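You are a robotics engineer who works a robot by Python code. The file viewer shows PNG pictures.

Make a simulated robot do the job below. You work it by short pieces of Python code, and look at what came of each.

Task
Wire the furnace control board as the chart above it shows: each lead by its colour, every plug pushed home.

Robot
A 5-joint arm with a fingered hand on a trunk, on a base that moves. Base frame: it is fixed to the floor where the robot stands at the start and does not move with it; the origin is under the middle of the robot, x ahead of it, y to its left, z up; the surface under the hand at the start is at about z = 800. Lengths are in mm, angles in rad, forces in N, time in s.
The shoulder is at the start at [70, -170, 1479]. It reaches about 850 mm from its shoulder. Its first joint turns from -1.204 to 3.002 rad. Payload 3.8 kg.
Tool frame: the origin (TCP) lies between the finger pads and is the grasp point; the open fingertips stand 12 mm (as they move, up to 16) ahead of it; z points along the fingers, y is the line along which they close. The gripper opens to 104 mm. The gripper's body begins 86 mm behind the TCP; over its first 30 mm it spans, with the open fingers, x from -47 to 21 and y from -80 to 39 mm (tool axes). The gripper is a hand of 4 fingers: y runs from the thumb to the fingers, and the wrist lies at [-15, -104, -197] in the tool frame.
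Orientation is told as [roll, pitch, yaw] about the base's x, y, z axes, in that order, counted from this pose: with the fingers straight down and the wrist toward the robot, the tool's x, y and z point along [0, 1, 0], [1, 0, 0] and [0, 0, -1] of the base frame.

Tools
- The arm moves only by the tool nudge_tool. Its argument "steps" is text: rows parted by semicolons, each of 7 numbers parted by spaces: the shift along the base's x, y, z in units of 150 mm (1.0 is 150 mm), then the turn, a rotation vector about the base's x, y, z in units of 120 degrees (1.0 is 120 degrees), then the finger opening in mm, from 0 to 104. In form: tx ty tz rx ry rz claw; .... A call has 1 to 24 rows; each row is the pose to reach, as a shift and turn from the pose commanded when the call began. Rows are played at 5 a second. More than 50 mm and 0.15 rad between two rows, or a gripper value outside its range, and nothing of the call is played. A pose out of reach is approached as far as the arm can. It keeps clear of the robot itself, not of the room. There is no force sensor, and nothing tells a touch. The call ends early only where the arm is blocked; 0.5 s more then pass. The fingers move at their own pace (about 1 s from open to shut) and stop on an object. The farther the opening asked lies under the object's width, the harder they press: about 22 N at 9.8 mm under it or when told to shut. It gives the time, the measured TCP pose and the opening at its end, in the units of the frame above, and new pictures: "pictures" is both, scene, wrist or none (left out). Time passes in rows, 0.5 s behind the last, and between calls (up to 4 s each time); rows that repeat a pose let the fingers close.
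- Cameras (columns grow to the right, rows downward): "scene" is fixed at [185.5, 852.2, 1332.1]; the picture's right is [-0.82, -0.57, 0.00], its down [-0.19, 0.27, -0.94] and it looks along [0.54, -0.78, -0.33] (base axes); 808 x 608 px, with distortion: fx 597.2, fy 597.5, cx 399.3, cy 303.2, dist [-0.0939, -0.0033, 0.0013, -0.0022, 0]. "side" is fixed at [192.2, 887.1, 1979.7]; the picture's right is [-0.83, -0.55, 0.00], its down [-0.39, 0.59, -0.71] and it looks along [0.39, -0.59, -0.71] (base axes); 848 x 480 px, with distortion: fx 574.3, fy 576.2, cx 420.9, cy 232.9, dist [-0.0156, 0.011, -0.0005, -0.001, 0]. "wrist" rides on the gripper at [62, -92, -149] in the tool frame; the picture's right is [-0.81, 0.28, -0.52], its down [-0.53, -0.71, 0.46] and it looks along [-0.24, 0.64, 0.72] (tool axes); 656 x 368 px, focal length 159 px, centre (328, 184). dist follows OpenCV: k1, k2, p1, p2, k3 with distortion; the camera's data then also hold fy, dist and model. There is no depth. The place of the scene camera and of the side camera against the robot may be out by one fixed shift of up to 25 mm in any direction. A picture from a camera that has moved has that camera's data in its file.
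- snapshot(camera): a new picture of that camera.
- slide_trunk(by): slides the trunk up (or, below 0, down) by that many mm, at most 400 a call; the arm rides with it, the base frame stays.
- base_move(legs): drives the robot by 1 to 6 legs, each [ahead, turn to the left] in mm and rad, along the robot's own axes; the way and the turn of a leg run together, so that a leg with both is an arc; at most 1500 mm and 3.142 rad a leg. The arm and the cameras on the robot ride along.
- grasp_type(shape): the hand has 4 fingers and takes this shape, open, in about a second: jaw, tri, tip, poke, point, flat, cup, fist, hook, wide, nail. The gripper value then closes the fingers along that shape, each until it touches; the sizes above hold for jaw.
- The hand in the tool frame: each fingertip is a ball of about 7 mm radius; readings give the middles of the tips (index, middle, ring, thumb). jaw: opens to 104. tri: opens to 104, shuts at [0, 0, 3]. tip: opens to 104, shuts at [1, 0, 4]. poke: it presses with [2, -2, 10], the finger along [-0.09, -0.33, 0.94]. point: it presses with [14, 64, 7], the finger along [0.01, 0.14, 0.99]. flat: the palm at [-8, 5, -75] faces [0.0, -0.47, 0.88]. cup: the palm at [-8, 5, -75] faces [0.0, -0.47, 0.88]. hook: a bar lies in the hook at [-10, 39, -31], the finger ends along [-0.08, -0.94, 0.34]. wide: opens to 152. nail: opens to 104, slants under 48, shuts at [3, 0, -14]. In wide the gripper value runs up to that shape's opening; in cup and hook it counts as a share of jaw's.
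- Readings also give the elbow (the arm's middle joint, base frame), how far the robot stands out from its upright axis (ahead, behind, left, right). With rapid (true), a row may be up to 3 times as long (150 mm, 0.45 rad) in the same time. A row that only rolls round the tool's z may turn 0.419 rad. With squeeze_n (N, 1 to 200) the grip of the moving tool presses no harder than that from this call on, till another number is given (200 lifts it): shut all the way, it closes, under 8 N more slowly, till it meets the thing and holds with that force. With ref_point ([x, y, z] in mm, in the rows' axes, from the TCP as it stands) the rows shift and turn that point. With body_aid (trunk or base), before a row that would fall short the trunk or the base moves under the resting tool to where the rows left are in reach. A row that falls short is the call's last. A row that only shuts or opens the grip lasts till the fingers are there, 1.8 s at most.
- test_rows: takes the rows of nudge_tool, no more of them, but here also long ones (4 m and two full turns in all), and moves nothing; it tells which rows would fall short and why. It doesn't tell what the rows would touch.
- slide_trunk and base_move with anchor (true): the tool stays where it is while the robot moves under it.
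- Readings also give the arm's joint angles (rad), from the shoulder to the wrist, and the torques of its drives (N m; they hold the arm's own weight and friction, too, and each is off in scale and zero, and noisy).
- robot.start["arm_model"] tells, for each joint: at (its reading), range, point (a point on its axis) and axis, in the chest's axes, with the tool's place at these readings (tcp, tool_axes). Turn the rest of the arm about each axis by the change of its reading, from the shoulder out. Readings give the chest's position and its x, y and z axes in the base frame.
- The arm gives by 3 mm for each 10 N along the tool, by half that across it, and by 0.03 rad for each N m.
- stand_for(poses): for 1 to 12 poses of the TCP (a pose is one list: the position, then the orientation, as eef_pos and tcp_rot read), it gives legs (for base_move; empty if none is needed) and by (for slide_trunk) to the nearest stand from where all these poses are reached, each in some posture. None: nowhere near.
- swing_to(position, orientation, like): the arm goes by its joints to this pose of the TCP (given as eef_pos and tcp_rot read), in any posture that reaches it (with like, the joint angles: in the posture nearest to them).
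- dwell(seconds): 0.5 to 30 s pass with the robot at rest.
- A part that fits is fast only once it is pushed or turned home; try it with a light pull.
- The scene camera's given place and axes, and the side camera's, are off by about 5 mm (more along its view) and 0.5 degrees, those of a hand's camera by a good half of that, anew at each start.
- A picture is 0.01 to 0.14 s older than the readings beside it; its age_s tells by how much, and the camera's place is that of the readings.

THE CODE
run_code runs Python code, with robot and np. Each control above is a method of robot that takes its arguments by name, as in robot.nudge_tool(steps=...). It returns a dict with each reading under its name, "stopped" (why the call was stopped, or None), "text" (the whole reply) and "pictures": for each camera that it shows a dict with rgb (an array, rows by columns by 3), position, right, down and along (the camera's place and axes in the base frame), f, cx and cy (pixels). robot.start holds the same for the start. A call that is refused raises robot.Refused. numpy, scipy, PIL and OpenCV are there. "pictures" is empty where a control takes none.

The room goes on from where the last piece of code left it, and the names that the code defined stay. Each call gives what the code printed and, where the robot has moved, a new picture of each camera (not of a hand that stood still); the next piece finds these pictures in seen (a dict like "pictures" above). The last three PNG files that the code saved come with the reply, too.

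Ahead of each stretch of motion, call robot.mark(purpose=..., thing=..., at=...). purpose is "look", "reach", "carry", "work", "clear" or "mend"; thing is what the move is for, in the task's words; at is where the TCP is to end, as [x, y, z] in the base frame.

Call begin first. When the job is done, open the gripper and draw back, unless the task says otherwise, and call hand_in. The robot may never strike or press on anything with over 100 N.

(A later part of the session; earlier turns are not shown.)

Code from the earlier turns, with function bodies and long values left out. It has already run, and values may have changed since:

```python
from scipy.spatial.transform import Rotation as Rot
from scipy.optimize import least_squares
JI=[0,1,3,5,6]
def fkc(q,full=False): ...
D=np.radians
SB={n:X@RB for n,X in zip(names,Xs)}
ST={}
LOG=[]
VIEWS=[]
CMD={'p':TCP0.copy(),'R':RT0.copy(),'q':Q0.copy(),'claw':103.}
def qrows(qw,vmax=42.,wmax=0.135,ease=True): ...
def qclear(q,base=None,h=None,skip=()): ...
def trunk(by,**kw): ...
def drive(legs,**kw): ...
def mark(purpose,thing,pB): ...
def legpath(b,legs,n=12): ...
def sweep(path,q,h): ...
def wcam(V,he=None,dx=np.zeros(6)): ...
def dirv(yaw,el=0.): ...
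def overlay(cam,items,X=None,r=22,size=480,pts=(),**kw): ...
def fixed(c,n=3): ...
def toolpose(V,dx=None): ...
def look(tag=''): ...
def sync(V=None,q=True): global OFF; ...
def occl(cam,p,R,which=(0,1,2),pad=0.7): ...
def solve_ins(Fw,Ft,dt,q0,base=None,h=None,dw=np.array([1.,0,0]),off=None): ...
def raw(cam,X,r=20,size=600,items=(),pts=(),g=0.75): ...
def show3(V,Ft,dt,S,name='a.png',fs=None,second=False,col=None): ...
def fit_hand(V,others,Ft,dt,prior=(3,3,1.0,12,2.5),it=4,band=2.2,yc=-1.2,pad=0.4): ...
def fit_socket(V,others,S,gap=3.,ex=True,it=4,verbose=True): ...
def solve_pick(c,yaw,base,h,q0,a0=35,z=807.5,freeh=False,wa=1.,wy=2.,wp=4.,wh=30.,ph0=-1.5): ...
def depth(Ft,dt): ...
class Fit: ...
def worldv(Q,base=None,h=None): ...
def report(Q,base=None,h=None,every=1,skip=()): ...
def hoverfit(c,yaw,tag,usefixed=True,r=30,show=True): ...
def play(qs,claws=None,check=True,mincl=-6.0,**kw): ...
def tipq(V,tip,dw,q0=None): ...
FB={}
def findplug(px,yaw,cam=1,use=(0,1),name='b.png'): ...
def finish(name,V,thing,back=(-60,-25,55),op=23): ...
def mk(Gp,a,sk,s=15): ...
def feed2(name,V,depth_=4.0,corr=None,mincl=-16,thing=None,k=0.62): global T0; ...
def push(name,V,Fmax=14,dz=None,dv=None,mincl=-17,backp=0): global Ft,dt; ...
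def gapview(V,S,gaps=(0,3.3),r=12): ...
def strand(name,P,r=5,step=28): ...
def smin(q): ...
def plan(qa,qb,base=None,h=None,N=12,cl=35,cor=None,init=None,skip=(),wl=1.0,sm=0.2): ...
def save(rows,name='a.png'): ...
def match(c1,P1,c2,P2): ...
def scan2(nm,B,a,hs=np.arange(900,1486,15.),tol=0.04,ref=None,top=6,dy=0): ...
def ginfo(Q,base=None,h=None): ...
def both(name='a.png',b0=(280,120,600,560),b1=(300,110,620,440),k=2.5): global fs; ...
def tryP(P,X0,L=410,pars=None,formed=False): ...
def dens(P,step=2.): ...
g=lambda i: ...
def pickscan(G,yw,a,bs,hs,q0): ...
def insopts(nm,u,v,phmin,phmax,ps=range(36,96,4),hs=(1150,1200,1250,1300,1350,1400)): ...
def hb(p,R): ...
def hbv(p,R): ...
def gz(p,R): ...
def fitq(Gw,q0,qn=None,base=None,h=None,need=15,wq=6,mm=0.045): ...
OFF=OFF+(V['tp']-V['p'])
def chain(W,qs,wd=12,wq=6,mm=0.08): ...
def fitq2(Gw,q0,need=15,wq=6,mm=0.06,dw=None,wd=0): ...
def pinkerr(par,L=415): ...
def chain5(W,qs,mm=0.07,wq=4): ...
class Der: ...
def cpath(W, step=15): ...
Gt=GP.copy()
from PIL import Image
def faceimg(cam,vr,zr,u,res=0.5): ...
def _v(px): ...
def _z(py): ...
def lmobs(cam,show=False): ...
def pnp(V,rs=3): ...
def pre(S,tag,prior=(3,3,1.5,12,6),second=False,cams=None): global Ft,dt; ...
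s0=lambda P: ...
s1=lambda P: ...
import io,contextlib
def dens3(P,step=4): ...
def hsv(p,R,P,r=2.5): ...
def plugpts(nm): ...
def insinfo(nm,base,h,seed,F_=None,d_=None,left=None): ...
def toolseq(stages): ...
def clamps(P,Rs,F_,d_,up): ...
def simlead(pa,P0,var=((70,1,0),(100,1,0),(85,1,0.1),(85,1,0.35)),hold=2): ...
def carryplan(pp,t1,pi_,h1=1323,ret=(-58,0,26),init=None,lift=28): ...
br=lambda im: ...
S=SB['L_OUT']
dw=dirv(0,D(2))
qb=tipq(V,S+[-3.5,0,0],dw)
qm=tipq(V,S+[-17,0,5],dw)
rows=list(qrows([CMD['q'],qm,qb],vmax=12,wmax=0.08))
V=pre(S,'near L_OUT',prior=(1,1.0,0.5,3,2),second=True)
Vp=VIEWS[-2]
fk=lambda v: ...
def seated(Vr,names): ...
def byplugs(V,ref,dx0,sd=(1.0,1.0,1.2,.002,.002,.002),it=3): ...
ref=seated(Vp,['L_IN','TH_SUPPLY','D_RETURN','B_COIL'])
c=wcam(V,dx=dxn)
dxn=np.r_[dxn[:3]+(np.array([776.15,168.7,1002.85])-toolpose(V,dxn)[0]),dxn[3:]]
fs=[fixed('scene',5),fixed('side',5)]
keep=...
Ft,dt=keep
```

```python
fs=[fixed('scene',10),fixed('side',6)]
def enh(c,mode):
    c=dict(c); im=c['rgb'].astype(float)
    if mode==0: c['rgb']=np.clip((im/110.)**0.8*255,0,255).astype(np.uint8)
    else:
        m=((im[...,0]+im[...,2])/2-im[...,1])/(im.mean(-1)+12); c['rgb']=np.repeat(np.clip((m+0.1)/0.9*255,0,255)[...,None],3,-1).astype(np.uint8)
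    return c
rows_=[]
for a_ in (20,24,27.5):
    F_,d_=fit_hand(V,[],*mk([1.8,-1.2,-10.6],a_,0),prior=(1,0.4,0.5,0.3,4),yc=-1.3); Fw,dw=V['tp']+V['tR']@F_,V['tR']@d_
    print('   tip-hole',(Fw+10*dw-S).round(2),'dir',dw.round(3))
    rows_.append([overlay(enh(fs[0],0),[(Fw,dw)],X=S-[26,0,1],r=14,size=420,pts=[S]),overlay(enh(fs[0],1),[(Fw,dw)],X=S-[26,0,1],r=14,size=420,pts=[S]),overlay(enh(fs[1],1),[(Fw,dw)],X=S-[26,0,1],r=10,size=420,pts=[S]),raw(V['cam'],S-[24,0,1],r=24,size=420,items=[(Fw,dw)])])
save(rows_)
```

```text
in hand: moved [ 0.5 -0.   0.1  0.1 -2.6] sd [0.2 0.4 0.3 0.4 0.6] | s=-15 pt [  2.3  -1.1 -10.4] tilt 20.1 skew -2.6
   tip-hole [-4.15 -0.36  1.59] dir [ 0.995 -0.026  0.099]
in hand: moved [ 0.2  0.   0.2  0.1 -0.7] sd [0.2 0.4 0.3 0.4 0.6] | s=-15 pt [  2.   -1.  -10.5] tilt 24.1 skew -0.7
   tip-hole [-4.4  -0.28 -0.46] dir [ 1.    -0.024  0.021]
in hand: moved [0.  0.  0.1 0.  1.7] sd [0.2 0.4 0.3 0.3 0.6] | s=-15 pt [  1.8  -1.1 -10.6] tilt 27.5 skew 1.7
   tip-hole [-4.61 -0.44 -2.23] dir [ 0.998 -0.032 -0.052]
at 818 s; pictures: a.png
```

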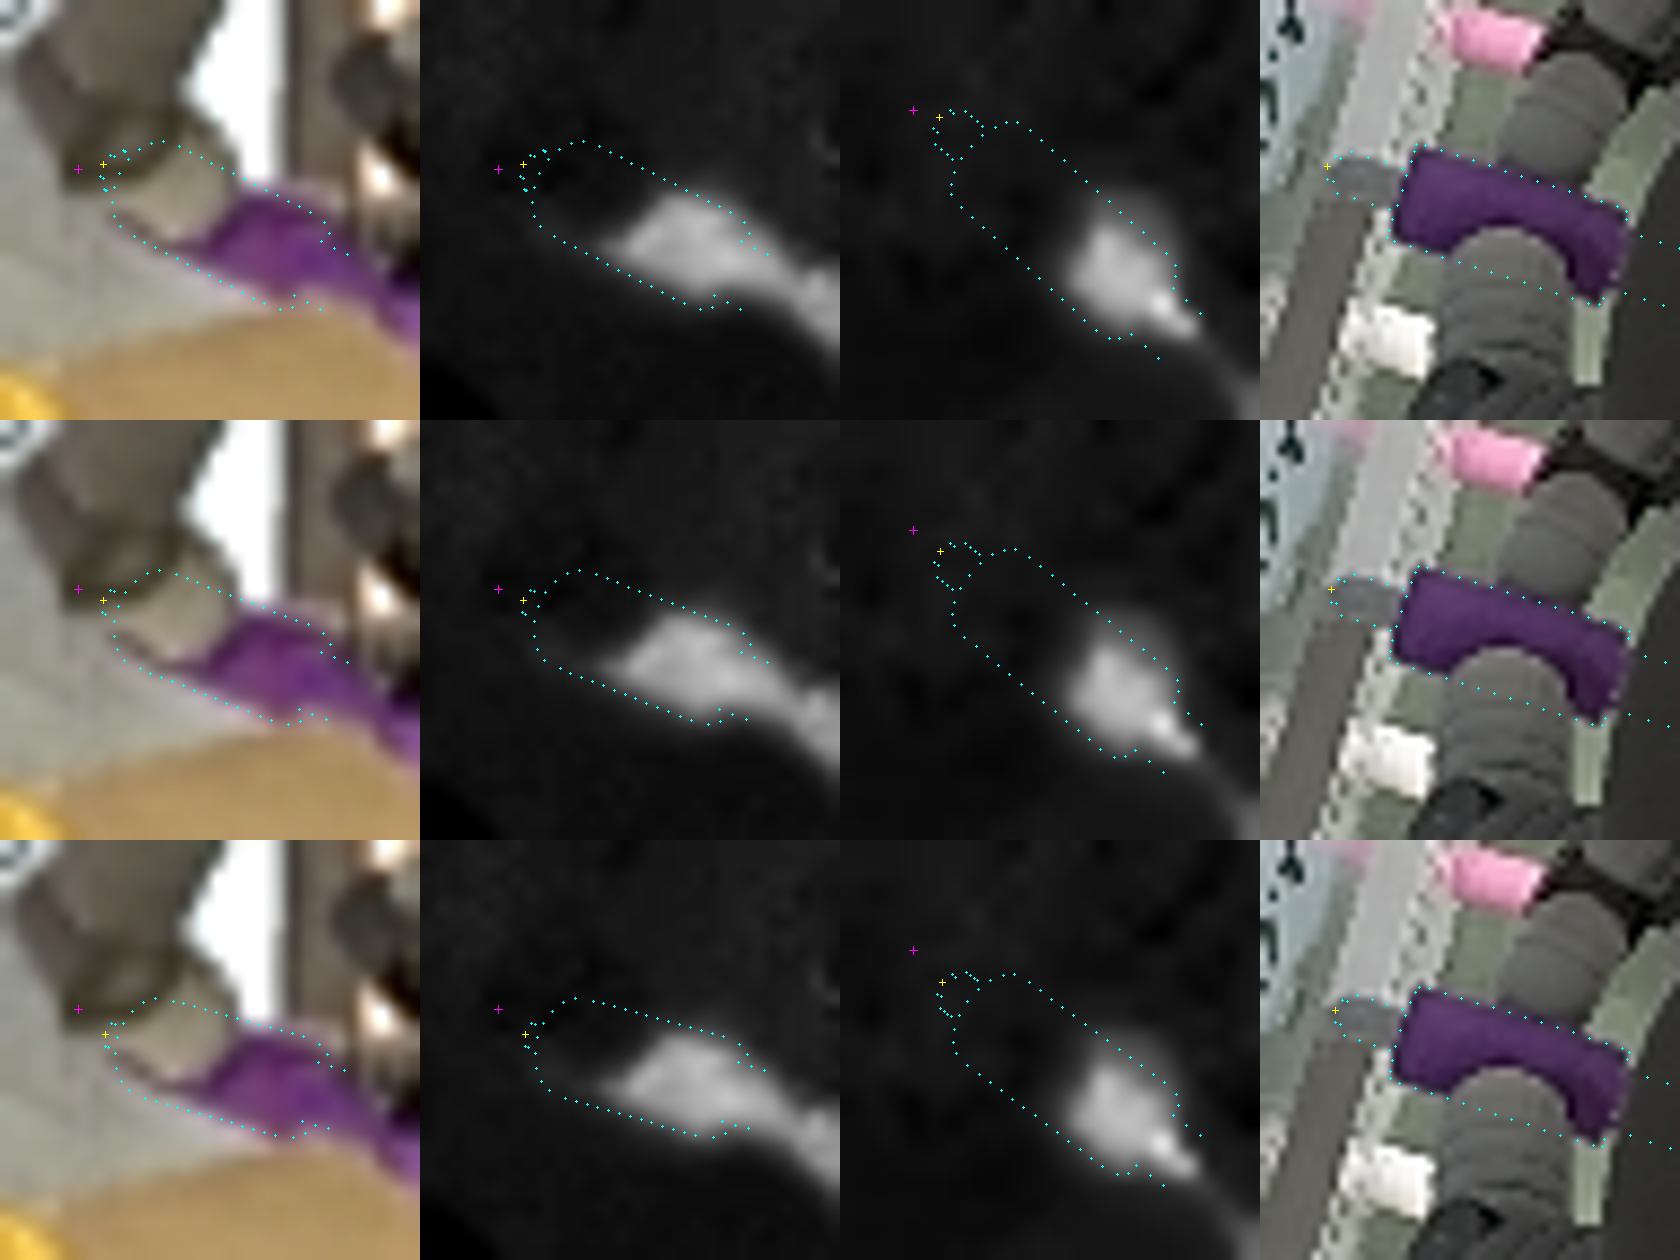

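```python
def seated2(Vr,names,verbose=True):
    out={}
    for n in names:
        g=lambda x:(SB[n]-(0.4+x[0])*dirv(D(x[1]),D(2+x[2])),dirv(D(x[1]),D(2+x[2]))); x=np.zeros(3)
        for i in range(3):
            f=Fit(Vr['cam'],*g(x),excl=occl(Vr['cam'],Vr['tp'],Vr['tR'],pad=0.4))
            x=least_squares(lambda x:np.r_[f.res(*g(x)),x/np.array([4,4,0.5])*2],x+1e-3,bounds=([-3,-8,-3],[6,8,3]),loss='soft_l1',max_nfev=25).x
        out[n]=g(x)
        if verbose: print(n,'gap %.1f yaw %.1f'%(0.4+x[0],x[1]))
    return out
REFP=seated2(V,['TH_SUPPLY','D_RETURN','B_COIL','L_IN']); DX0=V['dx'].copy()
if 'pnp1' not in globals(): pnp1=pnp
def pnp(V,rs=3):
    c=pnp1(V,rs)
    if REFP and len(V['obs'])<2:
        V['dx']=byplugs(V,REFP,DX0*[0.5,0.7,0.5,0.5,0.5,0.5],sd=(1.5,1.2,1.5,.002,.002,.002)); c=wcam(V,dx=V['dx'])
    return c
Ft,dt=fit_hand(V,[],*mk([2.1,-1.2,-10.6],21,-2),prior=(1,0.4,0.5,0.3,4),yc=-1.3)
V=feed2('L_OUT',V,corr=(4.2,0.35,-1.3))
```

```text
TH_SUPPLY gap 0.9 yaw 2.1
D_RETURN gap 0.6 yaw -5.2
B_COIL gap -0.1 yaw 0.2
L_IN gap 0.8 yaw -0.7
in hand: moved [ 0.2  0.   0.1  0.1 -0.2] sd [0.2 0.4 0.3 0.3 0.6] | s=-15 pt [  2.3  -1.1 -10.5] tilt 21.1 skew -2.2
t 819.6 stop None | tcp [ 785.3  169.1 1004.1] meas-cmd [0.4 1.7 0.2] [-0.001 -0.004 -0.001] open 5.7 | base [-56.8  68.5  49.1] h 1239.8 | q [ 1.051  0.618  0.824 -1.691  2.185] dq [-0.006 -0.001  0.011 -0.004  0.005]
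dx [ 0.185 -0.64  -0.215 -0.001 -0.001  0.002] sd [0.31 0.13 0.05] tcp [ 784.74  168.95 1003.82]
view 0 holes rms 0.00 dx [ 0.185 -0.64  -0.215 -0.001 -0.001  0.002] tcp [ 784.7  168.9 1003.8] vs reading [-0.5 -0.1 -0.3]
gap 6.9 yaw 0.4 pitch -0.6 [ 0.4 -0. ] sd [0.2 0.5 1.1]
camera to face 24 in tool [  1.2  -1.  -11.3] [ 0.89 -0.02  0.45]
force [ 4.9  1.8 -0.3] [[3.2, 8.9, -13.3], [3.1, -13.3, -15.3]]
at 820 s; pictures: scene, wrist, side, a.png
```

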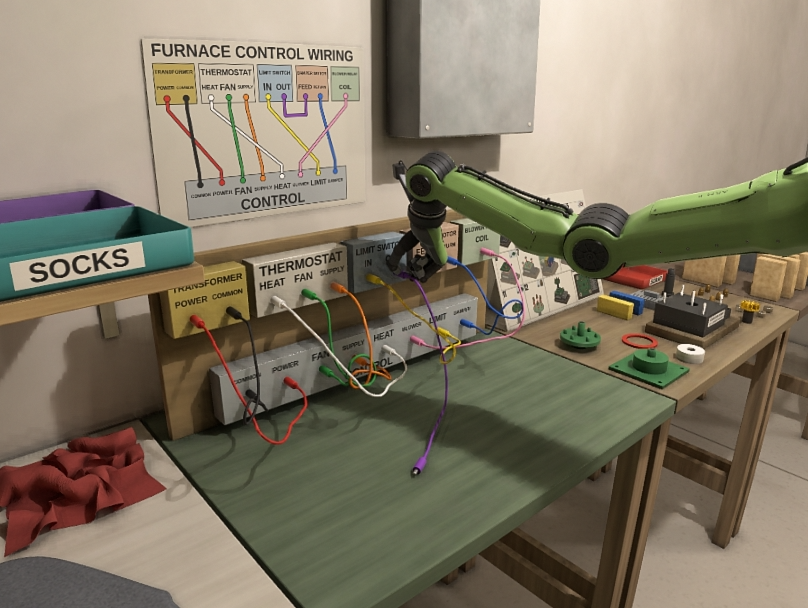

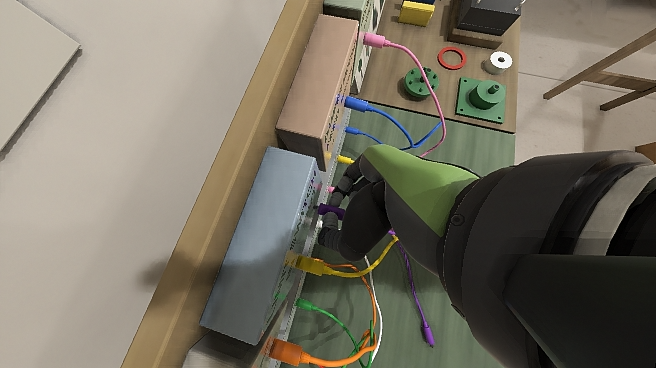

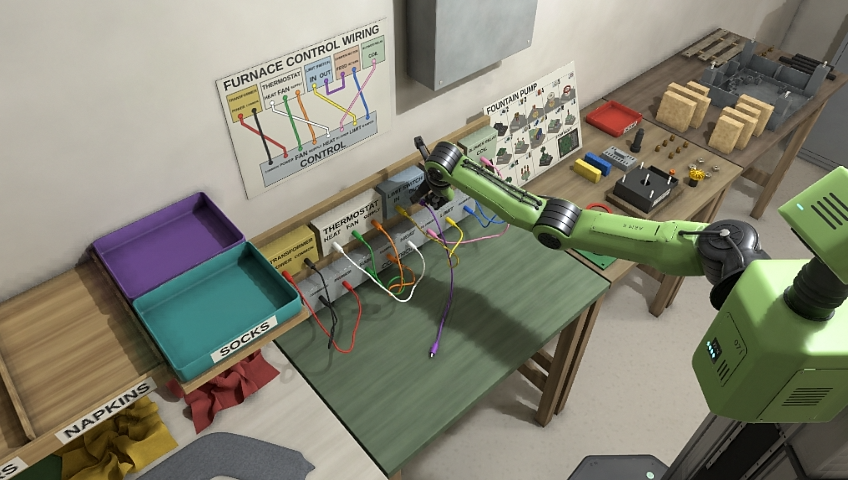

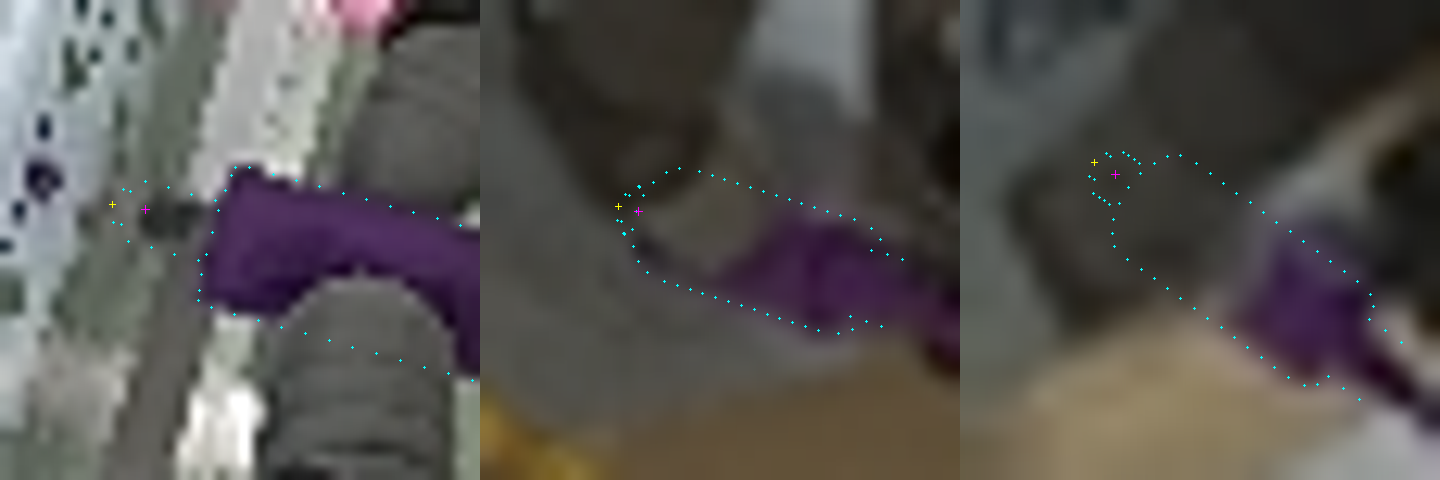

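```python
for i,v in enumerate(VIEWS):
    if v['tag'].startswith('push ') and 'dz' in v and VIEWS[i-1]['tag'].startswith('feed ') and 'dw' in VIEWS[i-1]:
        u=VIEWS[i-1]; gp=lambda w:w['tp']+w['tR']@Gt; m=gp(v)-gp(u); ph=np.degrees(np.arctan2(-v['tR'][2,1],-v['tR'][1,1]))
        print(v['tag'][5:].ljust(9),'ph %3.0f'%ph,'cmd',np.round([v['dv'],v['dz']],1),'moved',m.round(1),'dw',u['dw'][1:].round(2),'->',v['dw'][1:].round(2),'gap %.1f F %.0f'%(v['gap'],v['f'][0]),v['q'].round(1))
```

```text
T_COMMON  ph  20 cmd [0.6 3.3] moved [9.6 0.2 1.3] dw [-0.01  0.04] -> [ 0.04 -0.03] gap 0.0 F 17 [ 0.8  0.6  1.2 -1.8  2. ]
C_DAMPER  ph  26 cmd [0.9 2.6] moved [8.8 0.8 0.9] dw [0.03 0.01] -> [0.02 0.  ] gap 0.0 F 12 [ 1.   0.3  0.7 -1.2  1.7]
D_RETURN  ph  33 cmd [0.6 2.6] moved [8.7 1.4 0.3] dw [-0. -0.] -> [-0.09 -0.04] gap 1.2 F 14 [ 1.4  0.2  0.6 -1.6  1.6]
C_FAN     ph  31 cmd [-0.3  3.8] moved [ 5.9 -0.   6.3] dw [0.01 0.12] -> [0.1  0.07] gap 0.4 F 12 [ 0.6  0.5  1.3 -1.8  2.7]
TH_FAN    ph  30 cmd [-0.2  3.2] moved [ 8.4 -1.4  3.5] dw [0.01 0.05] -> [-0.05 -0.02] gap 1.1 F 10 [ 0.7  0.5  1.2 -1.8  2.6]
C_HEAT    ph   2 cmd [0.3 1.1] moved [6.7 0.1 0.9] dw [-0.01 -0.05] -> [-0.07 -0.08] gap 1.4 F 13 [ 0.5  0.9  0.9 -1.7  2.5]
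C_SUPPLY  ph  14 cmd [0.2 3.2] moved [ 8.  -0.4  2.4] dw [0.01 0.09] -> [0.04 0.02] gap 0.5 F 16 [ 0.7  0.9  0.8 -1.7  2.5]
TH_SUPPLY ph  21 cmd [-0.3  2.6] moved [8.8 0.1 1.8] dw [-0.02  0.07] -> [ 0.04 -0.02] gap 0.3 F 12 [ 1.   0.9  0.7 -1.7  2.3]
TH_HEAT   ph   5 cmd [0.7 4.1] moved [8.4 0.  6.1] dw [0.01 0.08] -> [-0.11 -0.14] gap 1.8 F 19 [ 0.7  0.9  0.8 -1.8  2.4]
C_BLOWER  ph   9 cmd [0.7 1.8] moved [9.8 0.4 0.4] dw [ 0.   -0.02] -> [ 0.05 -0.02] gap -0.3 F 18 [ 0.6  0.9  0.4 -1.4  2.7]
C_LIMIT   ph  11 cmd [0.5 1.8] moved [10.1  0.2  0.3] dw [-0.02 -0.02] -> [-0.04 -0.07] gap 1.8 F 19 [ 0.6  0.8  0.7 -1.3  2.3]
L_IN      ph  28 cmd [0.7 2. ] moved [11.1  3.3  0.4] dw [0.   0.01] -> [-0.06 -0.12] gap 1.4 F 14 [ 1.1  0.6  0.5 -1.4  2.2]
B_COIL    ph -10 cmd [1.3 1.8] moved [8.4 0.9 3.3] dw [0.07 0.01] -> [ 0.12 -0.06] gap 2.1 F 20 [ 0.3  1.   1.  -1.5  2.2]
at 820 s; pictures: none, as the robot has not moved
```

```python
V=push('L_OUT',V,Fmax=14.5,dz=1.2,dv=0.0)
im=np.array(Image.open('a.png'))[...,:3]; save([[im[:,:960],gapview(V,S)]])
```

```text
push [12.2  0.   1.2]
t 821.0 stop None | tcp [ 794.4  170.  1003.4] meas-cmd [-1.6  0.7 -3.6] [-0.002  0.007 -0.006] open 5.0 | base [-58.2  70.1  49.1] h 1239.7 | q [ 1.115  0.62   0.7   -1.621  2.173] dq [-0.006 -0.001  0.003 -0.006  0.008]
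dx [ 1.061 -0.767  0.057 -0.002  0.004  0.001] sd [0.51 0.13 0.05] tcp [ 793.03  169.85 1004.21]
view 0 holes rms 0.00 dx [ 1.061 -0.767  0.057 -0.002  0.004  0.001] tcp [ 793.   169.8 1004.2] vs reading [-1.4 -0.2  0.8]
gap -0.2 yaw 0.0 pitch -0.5 [0.5 0.2] sd [0.3 0.6 1.8]
camera to face 13 in tool [ -0.   -0.6 -11.9] [ 0.9  -0.03  0.44]
force [18.8  2.2 -0.4] [[3.2, 8.9, -13.3], [2.0, -11.6, -15.6]]
at 821 s; pictures: scene, wrist, side, a.png
```

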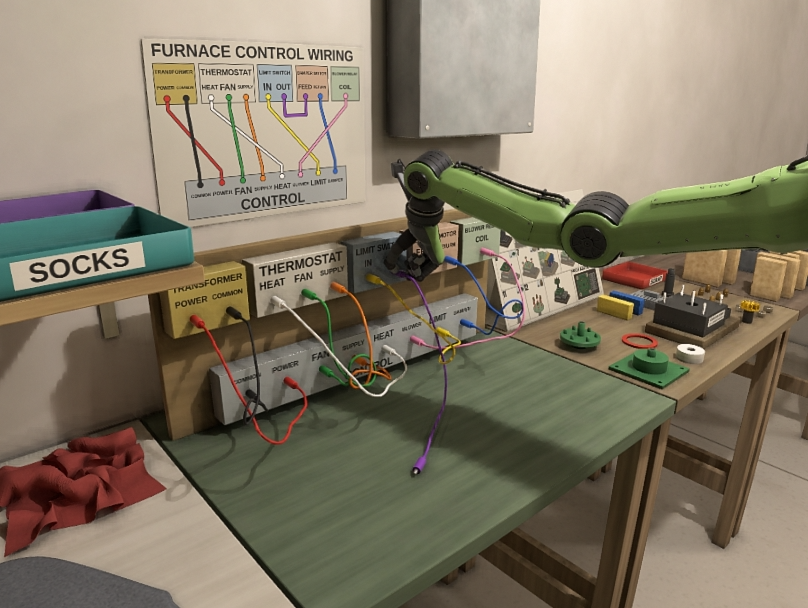

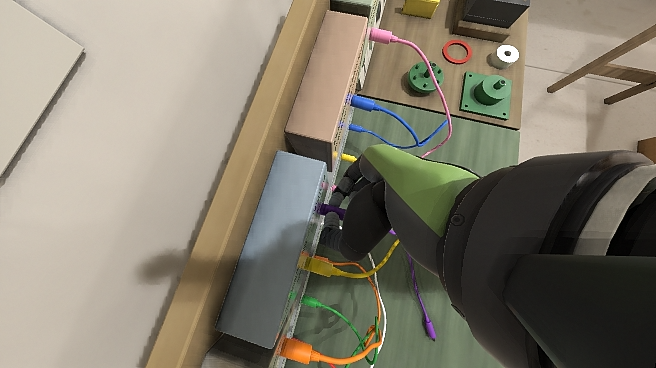

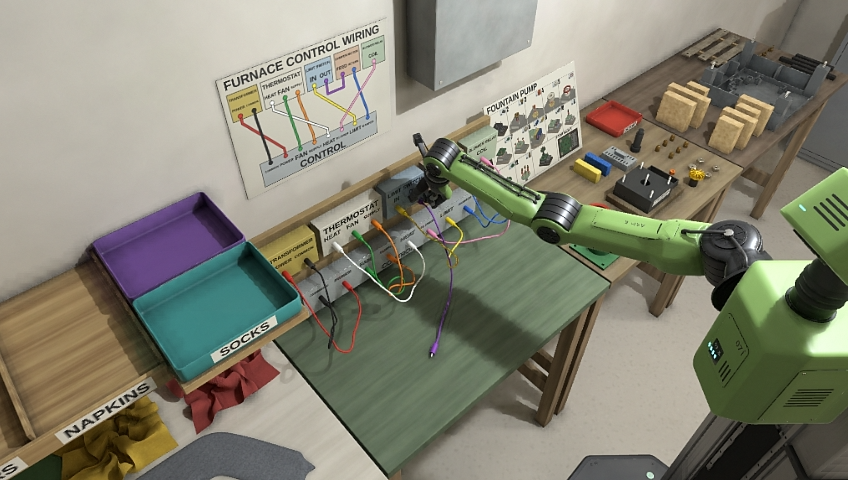

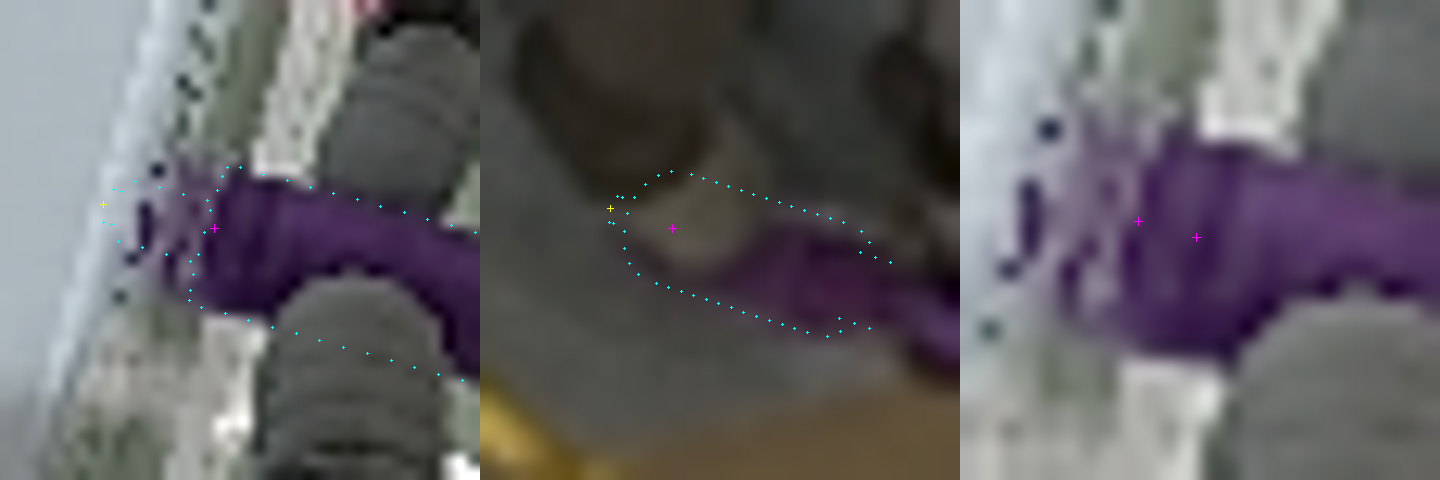

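```python
V=finish('L_OUT',V,'first purple plug',back=(-62,-5,55))
```

```text
t 822.1 stop None | tcp [ 790.5  168.8 1003.4] meas-cmd [2.4 1.2 2.3] [ 0.004 -0.003 -0.001] open 4.7 | base [-54.6  70.1  49.1] h 1239.8 | q [ 1.066  0.621  0.791 -1.669  2.176] dq [ 0.007  0.001 -0.011  0.008 -0.003]
dx [ 2.944 -0.878  0.785 -0.     0.009  0.003] sd [0.47 0.13 0.04] tcp [ 789.55  168.   1002.53]
view 0 holes rms 0.00 dx [ 2.944 -0.878  0.785 -0.     0.009  0.003] tcp [ 789.5  168.  1002.5] vs reading [-1.  -0.8 -0.9]
gap 1.0 yaw 1.4 pitch -0.2 [ 0.5 -1. ] sd [0.2 0.6 2.5]
pull force [-4.7 -1.1 -2.1]
t 825.3 stop None | tcp [ 730.   160.3 1054.9] meas-cmd [ 1.9 -1.3  1.1] [ 0.001 -0.002 -0.002] open 23.7 | base [-55.8  70.9  49.1] h 1240.6 | q [ 0.682  0.693  1.564 -1.864  2.276] dq [ 0.004  0.002 -0.001 -0.002 -0.002]
landmarks 3 res [0.06 0.09 0.1  0.24]
dx [-0.046 -0.13  -0.301 -0.002  0.     0.001] sd [0.52 0.25 0.29] tcp [ 728.86  161.15 1054.99]
view 1 holes rms 0.14 dx [-0.046 -0.13  -0.301 -0.002  0.     0.001] tcp [ 728.9  161.2 1055. ] vs reading [-1.1  0.8  0.1]
gap 0.9 yaw 0.9 pitch 3.9 [0.4 0.4] sd [0.3 0.6 1.2]
camera to face 137 in tool [16.2 23.6 65.9] [0.8  0.15 0.59]
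at 825 s; pictures: scene, wrist, side, a.png
```

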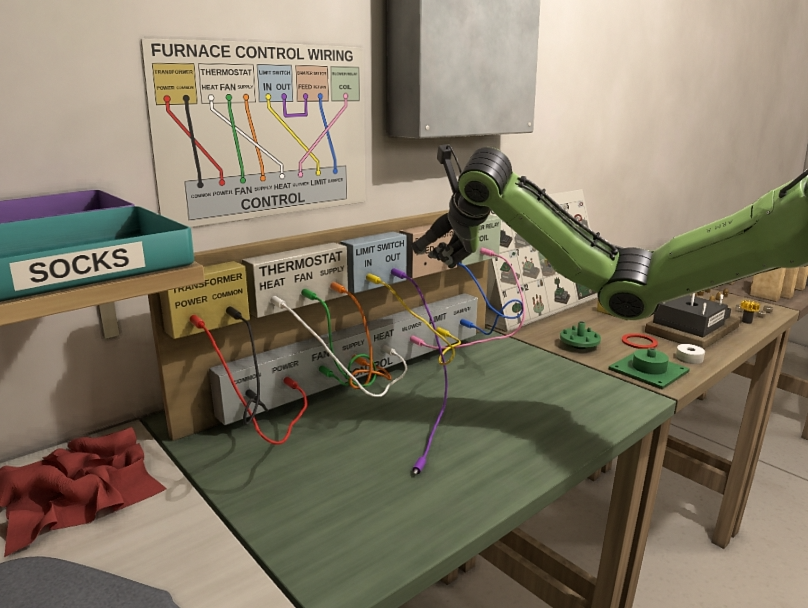

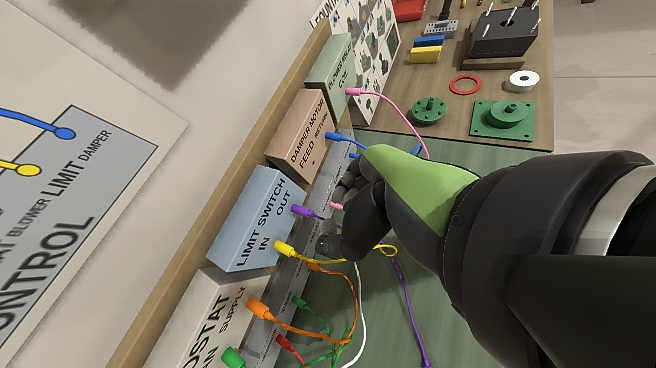

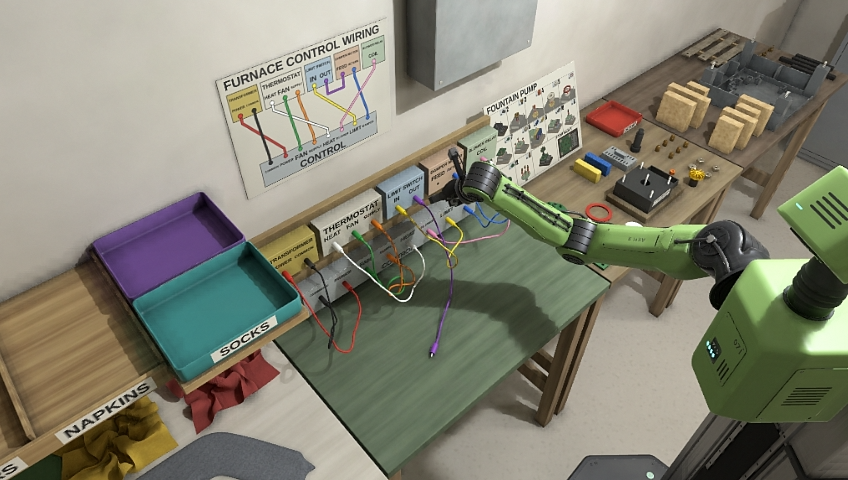

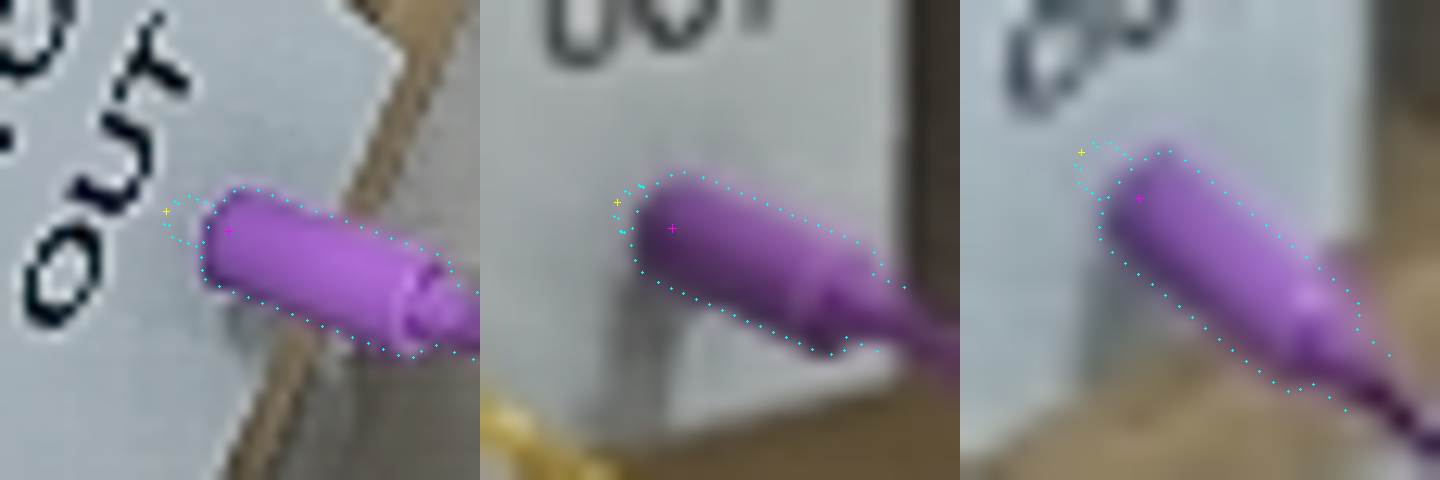

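```python
REFP_keep=REFP; REFP=None
Fq,dq_,yq=findplug((434,350),112,name='b.png'); FB['pA']=(Fq,dq_)
both(b0=(370,250,500,490),b1=(385,180,495,370),k=4)
b=ST['base'].copy(); Bs=np.array([[b[0],b[1],D(x)] for x in np.arange(45,115,1.5)])
f=scan2('pA',Bs,28)
for h_ in (1155,1200,1245,1290,1335,1380):
    g_=f[abs(f[:,1]-h_)<1]
    for r_ in g_[::2]: print(h_,round(np.degrees(Bs[int(r_[0]),2])),r_[4:9].round(2),'err %.3f cl %.0f smin %.2f'%(r_[2],r_[3],smin(r_[4:9])))
```

```text
plug front [524.5 352.4 805.5] yaw 119.5
pA tilt 28 n 51
     [-56.  71.  60.] 1065.0 [-0.72  2.05  1.92 -0.33  2.75] smin 0.34 cl 2
     [-56.  71.  75.] 1215.0 [-0.7   1.35  1.7  -0.32  2.22] smin 0.29 cl 2
     [-56.  71.  83.] 1320.0 [-0.56  0.97  1.36 -0.14  1.91] smin 0.34 cl 2
     [-56.  71.  86.] 1365.0 [-0.48  0.85  1.15 -0.02  1.81] smin 0.32 cl 2
1155 69 [-0.82  1.71  1.83 -0.37  2.52] err -0.036 cl 2 smin 0.28
1245 78 [-0.7   1.25  1.62 -0.28  2.16] err 0.004 cl 2 smin 0.31
1290 81 [-0.63  1.07  1.47 -0.21  2.  ] err 0.022 cl 2 smin 0.34
1335 84 [-0.55  0.94  1.29 -0.1   1.89] err 0.022 cl 2 smin 0.34
1380 87 [-0.46  0.82  1.06  0.03  1.79] err 0.023 cl 2 smin 0.30
1380 90 [-0.53  0.84  1.05  0.05  1.86] err -0.031 cl 2 smin 0.30
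at 825 s; pictures: b.png, a.png
```

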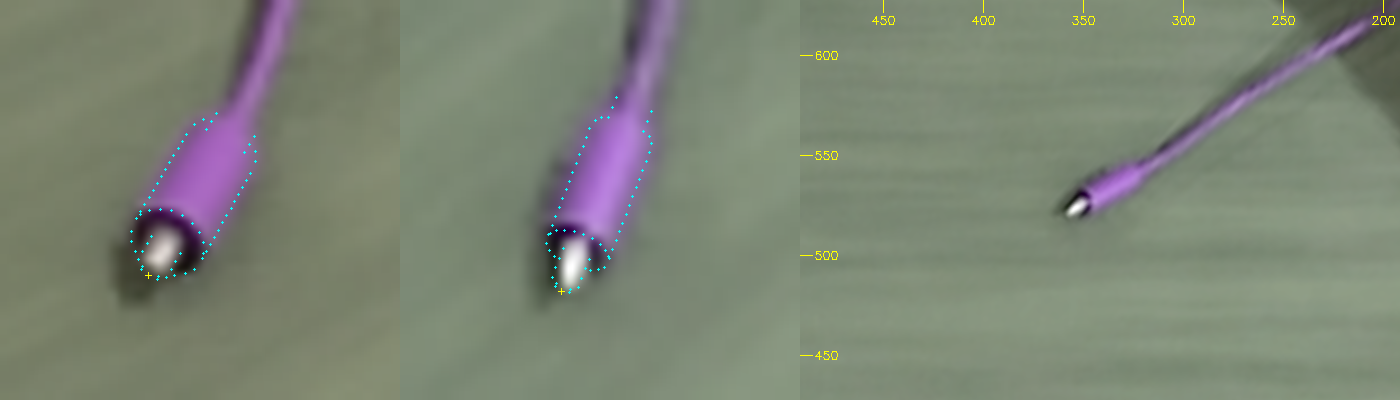

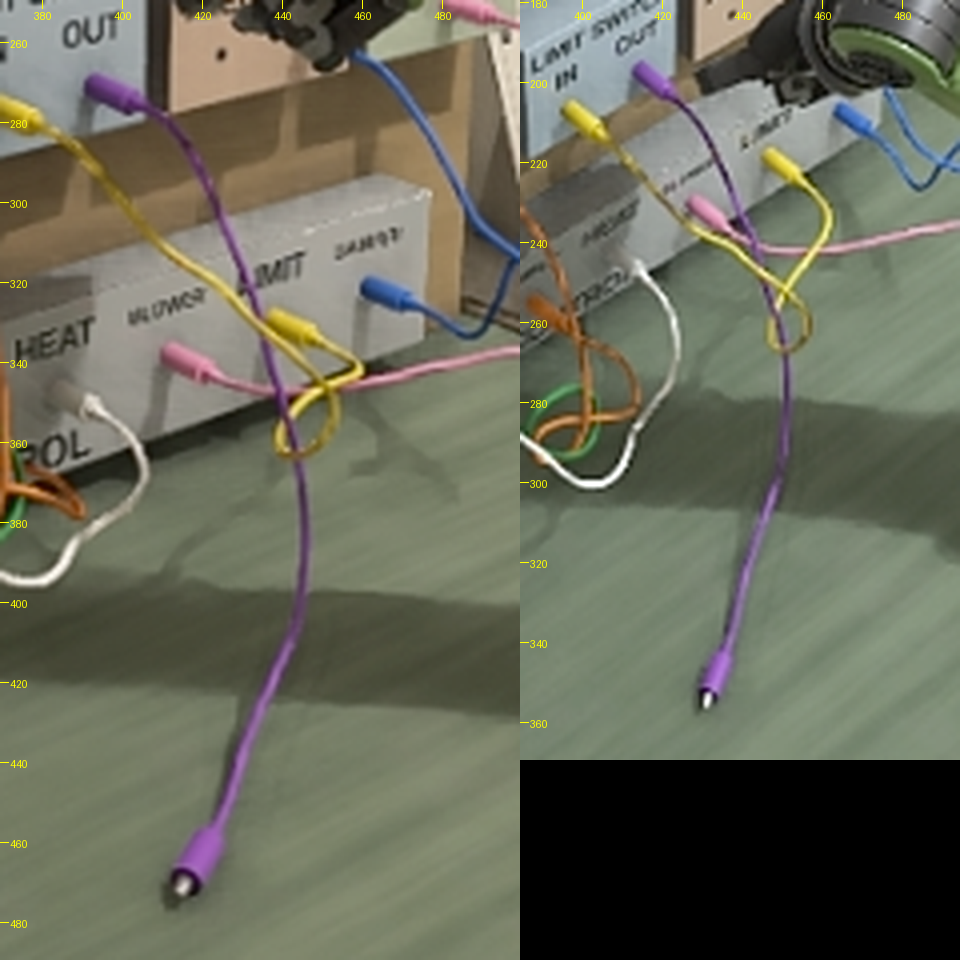

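```python
fs=[fixed('scene',4),fixed('side',4)]
s0=lambda P:[(370+x/4,250+y/4) for x,y in P]; s1=lambda P:[(385+(x-520)/4,180+y/4) for x,y in P]
with contextlib.redirect_stdout(io.StringIO()):
    UP_=match(fs[0],s0([(150,110),(190,148),(215,210),(245,285),(275,370),(298,460),(305,540),(297,625),(260,705),(222,820)]),fs[1],np.array(s1([(672,95),(700,122),(725,175),(755,250),(778,320),(787,380),(785,440),(778,485),(752,560),(725,650)])))
print(UP_.round().tolist())
UP_=np.vstack([[(766,165,1012)],UP_[1:]]); strand('purple',UP_[:-2],4,18); PP=dens3(np.vstack([[(800,165,1013.5)],UP_]))
Fa,da=mk([2.5,-1.3,-11.0],27,0,s=17)
for ps,h_ in ((66,1240),(70,1240),(72,1185),(75,1215),(78,1243),(81,1290)):
    bb=np.array([b[0],b[1],D(ps)]); insinfo('D_FEED',bb,h_,[0.4,1.05,0.9,-1.7,2.25])
    q,ph,er=solve_ins(SB['D_FEED']+[4,0,0],Fa,da,np.array([0.4,1.05,0.9,-1.7,2.25]),base=bb,h=h_); q2,ph2,er2=solve_ins(SB['D_FEED']+[-34,0,0],Fa,da,q,base=bb,h=h_); p,R,*_=worldv(np.array([q,q2]),bb,h_)
    print('      purple',hsv(p,R,PP)[0].round(),qclear(q,bb,h_,skip=('upper',))[0],'q pre',q2.round(2))
Gq=Fq-17.5*dq_
for ps in (72,75,78):
    bb=np.array([b[0],b[1],D(ps)]); q,hh,e,er=solve_pick(Gq,yq,bb,1240,np.array([-0.7,1.25,1.62,-0.28,2.16]),a0=28,z=806,ph0=-2,wa=1,wy=1.5,freeh=True); p,R,*_=worldv(q[None],bb,hh)
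    qh,_,e2,er2=solve_pick(Gq,yq,bb,hh,q,a0=28,z=832,ph0=-2,wa=1,wy=1.5)
    print(ps,round(hh),q.round(2),e,'purple',hsv(p,R,PP[:-25])[0].round(),qclear(q,bb,hh,skip=('table',))[0],'| hover',qh.round(2),e2,'smin %.2f'%smin(qh))
```

```text
[[765.0, 162.0, 1009.0], [736.0, 163.0, 998.0], [717.0, 163.0, 973.0], [427.0, 421.0, 1088.0], [476.0, 360.0, 1029.0], [653.0, 170.0, 874.0], [642.0, 175.0, 841.0], [603.0, 218.0, 830.0], [1035.0, -184.0, 435.0], [549.0, 311.0, 801.0]]
D_FEED psi 66 h 1240 [ 0.59  1.07  0.96 -1.79  2.13] smin 0.43 ph -10 er 0.0 y 88 b 25 plug 26 | ph -6 er 0.0 y 92 b 17 plug 13 | ph -3 er 0.0 y 93 b 14 plug 9
      purple [36. 35.] (5.5, 10, 'D_RETURN') q pre [ 0.42  1.08  1.18 -1.96  2.18]
D_FEED psi 70 h 1240 [ 0.49  1.13  0.93 -1.79  2.14] smin 0.45 ph -18 er 0.0 y 79 b 29 plug 29 | ph -13 er 0.0 y 79 b 22 plug 17 | ph -10 er 0.0 y 81 b 18 plug 14
      purple [34. 33.] (9.5, 10, 'D_RETURN') q pre [ 0.3   1.15  1.14 -1.98  2.19]
D_FEED psi 72 h 1185 [ 0.49  1.22  0.97 -1.88  2.07] smin 0.49 ph -23 er 12.4 y 66 b 26 plug 23 | ph -18 er 0.0 y 71 b 25 plug 19 | ph -13 er 0.0 y 75 b 21 plug 16
      purple [33. 29.] (11.6, 10, 'D_RETURN') q pre [ 0.29  1.24  1.14 -2.    2.1 ]
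D_FEED psi 75 h 1215 [ 0.35  1.23  0.9  -1.83  2.13] smin 0.49 ph -30 er 5.0 y 56 b 33 plug 31 | ph -25 er 0.0 y 59 b 29 plug 23 | ph -20 er 0.0 y 62 b 25 plug 20
      purple [30. 27.] (16.3, 10, 'D_RETURN') q pre [ 0.14  1.24  1.09 -2.    2.17]
D_FEED psi 78 h 1243 [ 0.25  1.22  0.81 -1.78  2.18] smin 0.48 ph -36 er 0.0 y 50 b 39 plug 38 | ph -30 er 0.0 y 50 b 32 plug 25 | ph -25 er 0.0 y 53 b 29 plug 22
      purple [26. 25.] (18.2, 27, 'purple#0') q pre [ 0.03  1.23  1.02 -1.98  2.22]
D_FEED psi 81 h 1290 [ 0.21  1.18  0.65 -1.66  2.25] smin 0.44 ph -37 er 0.0 y 48 b 39 plug 38 | ph -31 er 0.0 y 48 b 33 plug 24 | ph -26 er 0.0 y 51 b 30 plug 21
      purple [25. 24.] (16.6, 27, 'purple#0') q pre [-0.01  1.17  0.88 -1.88  2.29]
72 1181 [-0.75  1.52  1.78 -0.36  2.36] [28.1  0.  -2. ] purple [46.] (11.5, 27, 'purple#41') | hover [-0.8   1.63  1.98 -0.81  2.63] [ 26.9 -17.   -6.2] smin 0.12
75 1212 [-0.73  1.38  1.71 -0.33  2.25] [28.1  0.  -2. ] purple [46.] (11.5, 27, 'purple#41') | hover [-0.87  1.62  1.9  -0.76  2.58] [ 21.3 -12.2  -5.2] smin 0.13
78 1246 [-0.7   1.24  1.62 -0.28  2.14] [28.  0. -2.] purple [45.] (11.5, 27, 'purple#41') | hover [-0.88  1.53  1.78 -0.56  2.41] [18.2 -3.6 -2.1] smin 0.19
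at 825 s; pictures: none, as the robot has not moved
```

```python
UP_=np.array([(766,165,1012),(736,163,998),(717,163,973),(692,160,930),(668,160,890),(653,170,868),(642,175,841),(612,205,815),(585,252,803),(549,311,802)],float)
strand('purple',UP_[:-2],4,18); PP=dens3(np.vstack([[(800,165,1013.5)],UP_]))
b=ST['base'].copy(); bp=np.array([b[0],b[1],D(69.5)])
for ps in (67.5,69.5,71.5):
    bb=np.array([b[0],b[1],D(ps)]); q,hh,e,er=solve_pick(Gq,yq,bb,1160,np.array([-0.8,1.7,1.83,-0.37,2.5]),a0=28,z=806,ph0=-2,wa=1,wy=1.5,freeh=True); print(ps,round(hh),q.round(2),e,'smin %.2f'%smin(q),qclear(q,bb,hh,skip=('table',)))
    if ps==69.5: qp,hp=q,hh
path=legpath(b,[[0,bp[2]-b[2]+D(2)]]); c,tp_=sweep(path,CMD['q'],ST['h']); print(c.round(),tp_[-1].round())
Q=plan(CMD['q'],qp,base=bp,h=ST['h'],N=10,cl=40,sm=0.25); rows=qrows(Q,vmax=40); report(rows,bp,ST['h'],every=2); print('smin',np.round([smin(q) for q in rows],2))
```

```text
67.5 1139 [-0.77  1.73  1.85 -0.38  2.51] [28.  0. -2.] smin 0.28 ((46.7, 18, 'white#11'), 303)
69.5 1157 [-0.77  1.64  1.83 -0.37  2.44] [28.  0. -2.] smin 0.28 ((46.7, 18, 'white#11'), 306)
71.5 1176 [-0.76  1.54  1.79 -0.36  2.37] [28. -0. -2.] smin 0.27 ((46.7, 18, 'white#11'), 309)
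[53. 43. 43. 48. 48. 55. 47. 45. 48. 54. 59. 69. 78.] [ 635.  453. 1056.]
0 [ 0.62  0.71  1.6  -1.78  2.28] tcp [ 652.  430. 1050.] yaw 30 el 16 elbow [ 396.  163. 1049.] cl 62 self 221
2 [ 0.42  0.77  1.69 -1.52  2.28] tcp [ 655.  433. 1034.] yaw 42 el 25 elbow [ 394.  113. 1032.] cl 47 self 227
4 [ 0.22  0.86  1.77 -1.25  2.29] tcp [ 643.  433. 1017.] yaw 58 el 31 elbow [ 395.   60. 1031.] cl 42 self 240
6 [ 0.01  0.97  1.81 -0.97  2.31] tcp [622. 428. 992.] yaw 76 el 31 elbow [ 401.    8. 1049.] cl 40 self 257
8 [-0.21  1.11  1.82 -0.71  2.34] tcp [594. 411. 959.] yaw 91 el 26 elbow [ 411.  -32. 1087.] cl 39 self 275
10 [-0.43  1.28  1.83 -0.52  2.38] tcp [564. 387. 926.] yaw 104 el 17 elbow [ 428.  -49. 1140.] cl 41 self 291
12 [-0.63  1.48  1.83 -0.42  2.42] tcp [546. 359. 897.] yaw 113 el 6 elbow [ 447.  -35. 1200.] cl 47 self 304
14 [-0.77  1.64  1.83 -0.37  2.44] tcp [532. 342. 875.] yaw 119 el -2 elbow [ 457.   -7. 1236.] cl 55 self 306
rows 15 min clear 39.2 self 221 marg 0.22
smin [0.47 0.46 0.44 0.41 0.37 0.33 0.29 0.26 0.25 0.24 0.24 0.25 0.26 0.27 0.28]
at 825 s; pictures: none, as the robot has not moved
```

```python
mark('reach','second purple plug',Gq)
drive([[0,bp[2]-ST['base'][2]]])
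V=look('stand purpleA'); sync(V); print(OFF.round(1))
Fq,dq_,yq=findplug(Fq-13.75*dq_,np.degrees(yq),name='b.png'); Gq=Fq-18*dq_
qp,hp,e,er=solve_pick(Gq-OFF,yq,ST['base'],hp,qp,a0=29,z=806-OFF[2],ph0=-2,wa=1,wy=1.5,freeh=True); print(qp.round(2),hp,e,er)
assert abs(hp-1157)<35 and er<0.1
Q=plan(CMD['q'],qp,N=10,cl=40,sm=0.25,init=Q[1:-1]); rows=qrows(Q,vmax=40); report(rows,every=100)
play(rows,22)
trunk(hp+25-ST['h'])
V,F,d=hoverfit((Fq-13.75*dq_)[:2],yq,'hover purpleA')
T=V['tp']+V['tips'][[0,3]]@V['tR'].T; print('tips',T.round(1),'mid',T.mean(0).round(1),'target',(F-18*d).round(1))
```

```text
t 827.4 stop None | tcp [ 648.6  430.2 1054.9] meas-cmd [ 0.3  1.3 -0.7] [0.    0.001 0.004] open 23.7 | base [-55.5  71.   69.5] h 1240.6 | q [ 0.684  0.691  1.562 -1.862  2.274] dq [ 0.002 -0.002 -0.002  0.002 -0.002]
view 1 holes rms 0.02 dx [ 0.109 -0.35   0.733 -0.002 -0.001 -0.   ] tcp [ 647.4  430.  1054.8] vs reading [-1.2 -0.2 -0.1]
[-0.7 -0.1 -0.8]
plug front [524.7 352.3 805.5] yaw 119.5
[-0.75  1.61  1.82 -0.35  2.43] 1158.3011869863262 [29. -0. -2.] 0.0
0 [ 0.62  0.71  1.6  -1.78  2.28] tcp [ 651.  431. 1048.] yaw 30 el 16 elbow [ 395.  163. 1048.] cl 61 self 220
rows 15 min clear 38.9 self 220 marg 0.23
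t 830.9 stop None | tcp [532.9 340.5 873.8] meas-cmd [ 0.3 -1.8 -1.2] [-0.002 -0.003  0.002] open 22.7 | base [-55.6  71.1  69.5] h 1241.1 | q [-0.752  1.606  1.813 -0.347  2.419] dq [ 0.001 -0.005 -0.002  0.003 -0.008]
t 832.0 stop None | tcp [533.8 341.9 815.6] meas-cmd [ 0.4  0.  -0.2] [-0.    -0.001  0.   ] open 22.7 | base [-54.7  70.7  69.5] h 1182.1 | q [-0.752  1.607  1.813 -0.349  2.423] dq [ 0.001 -0.004 -0.002  0.001 -0.004]
view 0 holes rms 0.00 dx [0. 0. 0. 0. 0. 0.] tcp [533.1 341.6 815. ] vs reading [-0.7 -0.3 -0.6]
plug front [525.8 351.6 805.5] yaw 120.4 moved [ 1.2 -0.6  0.2]
tips [[550.9 347.4 828.8]
 [517.8 328.  828.6]] mid [534.3 337.7 828.7] target [534.9 336.1 805.5]
at 832 s; pictures: scene, wrist, side, b.png, a.png
```

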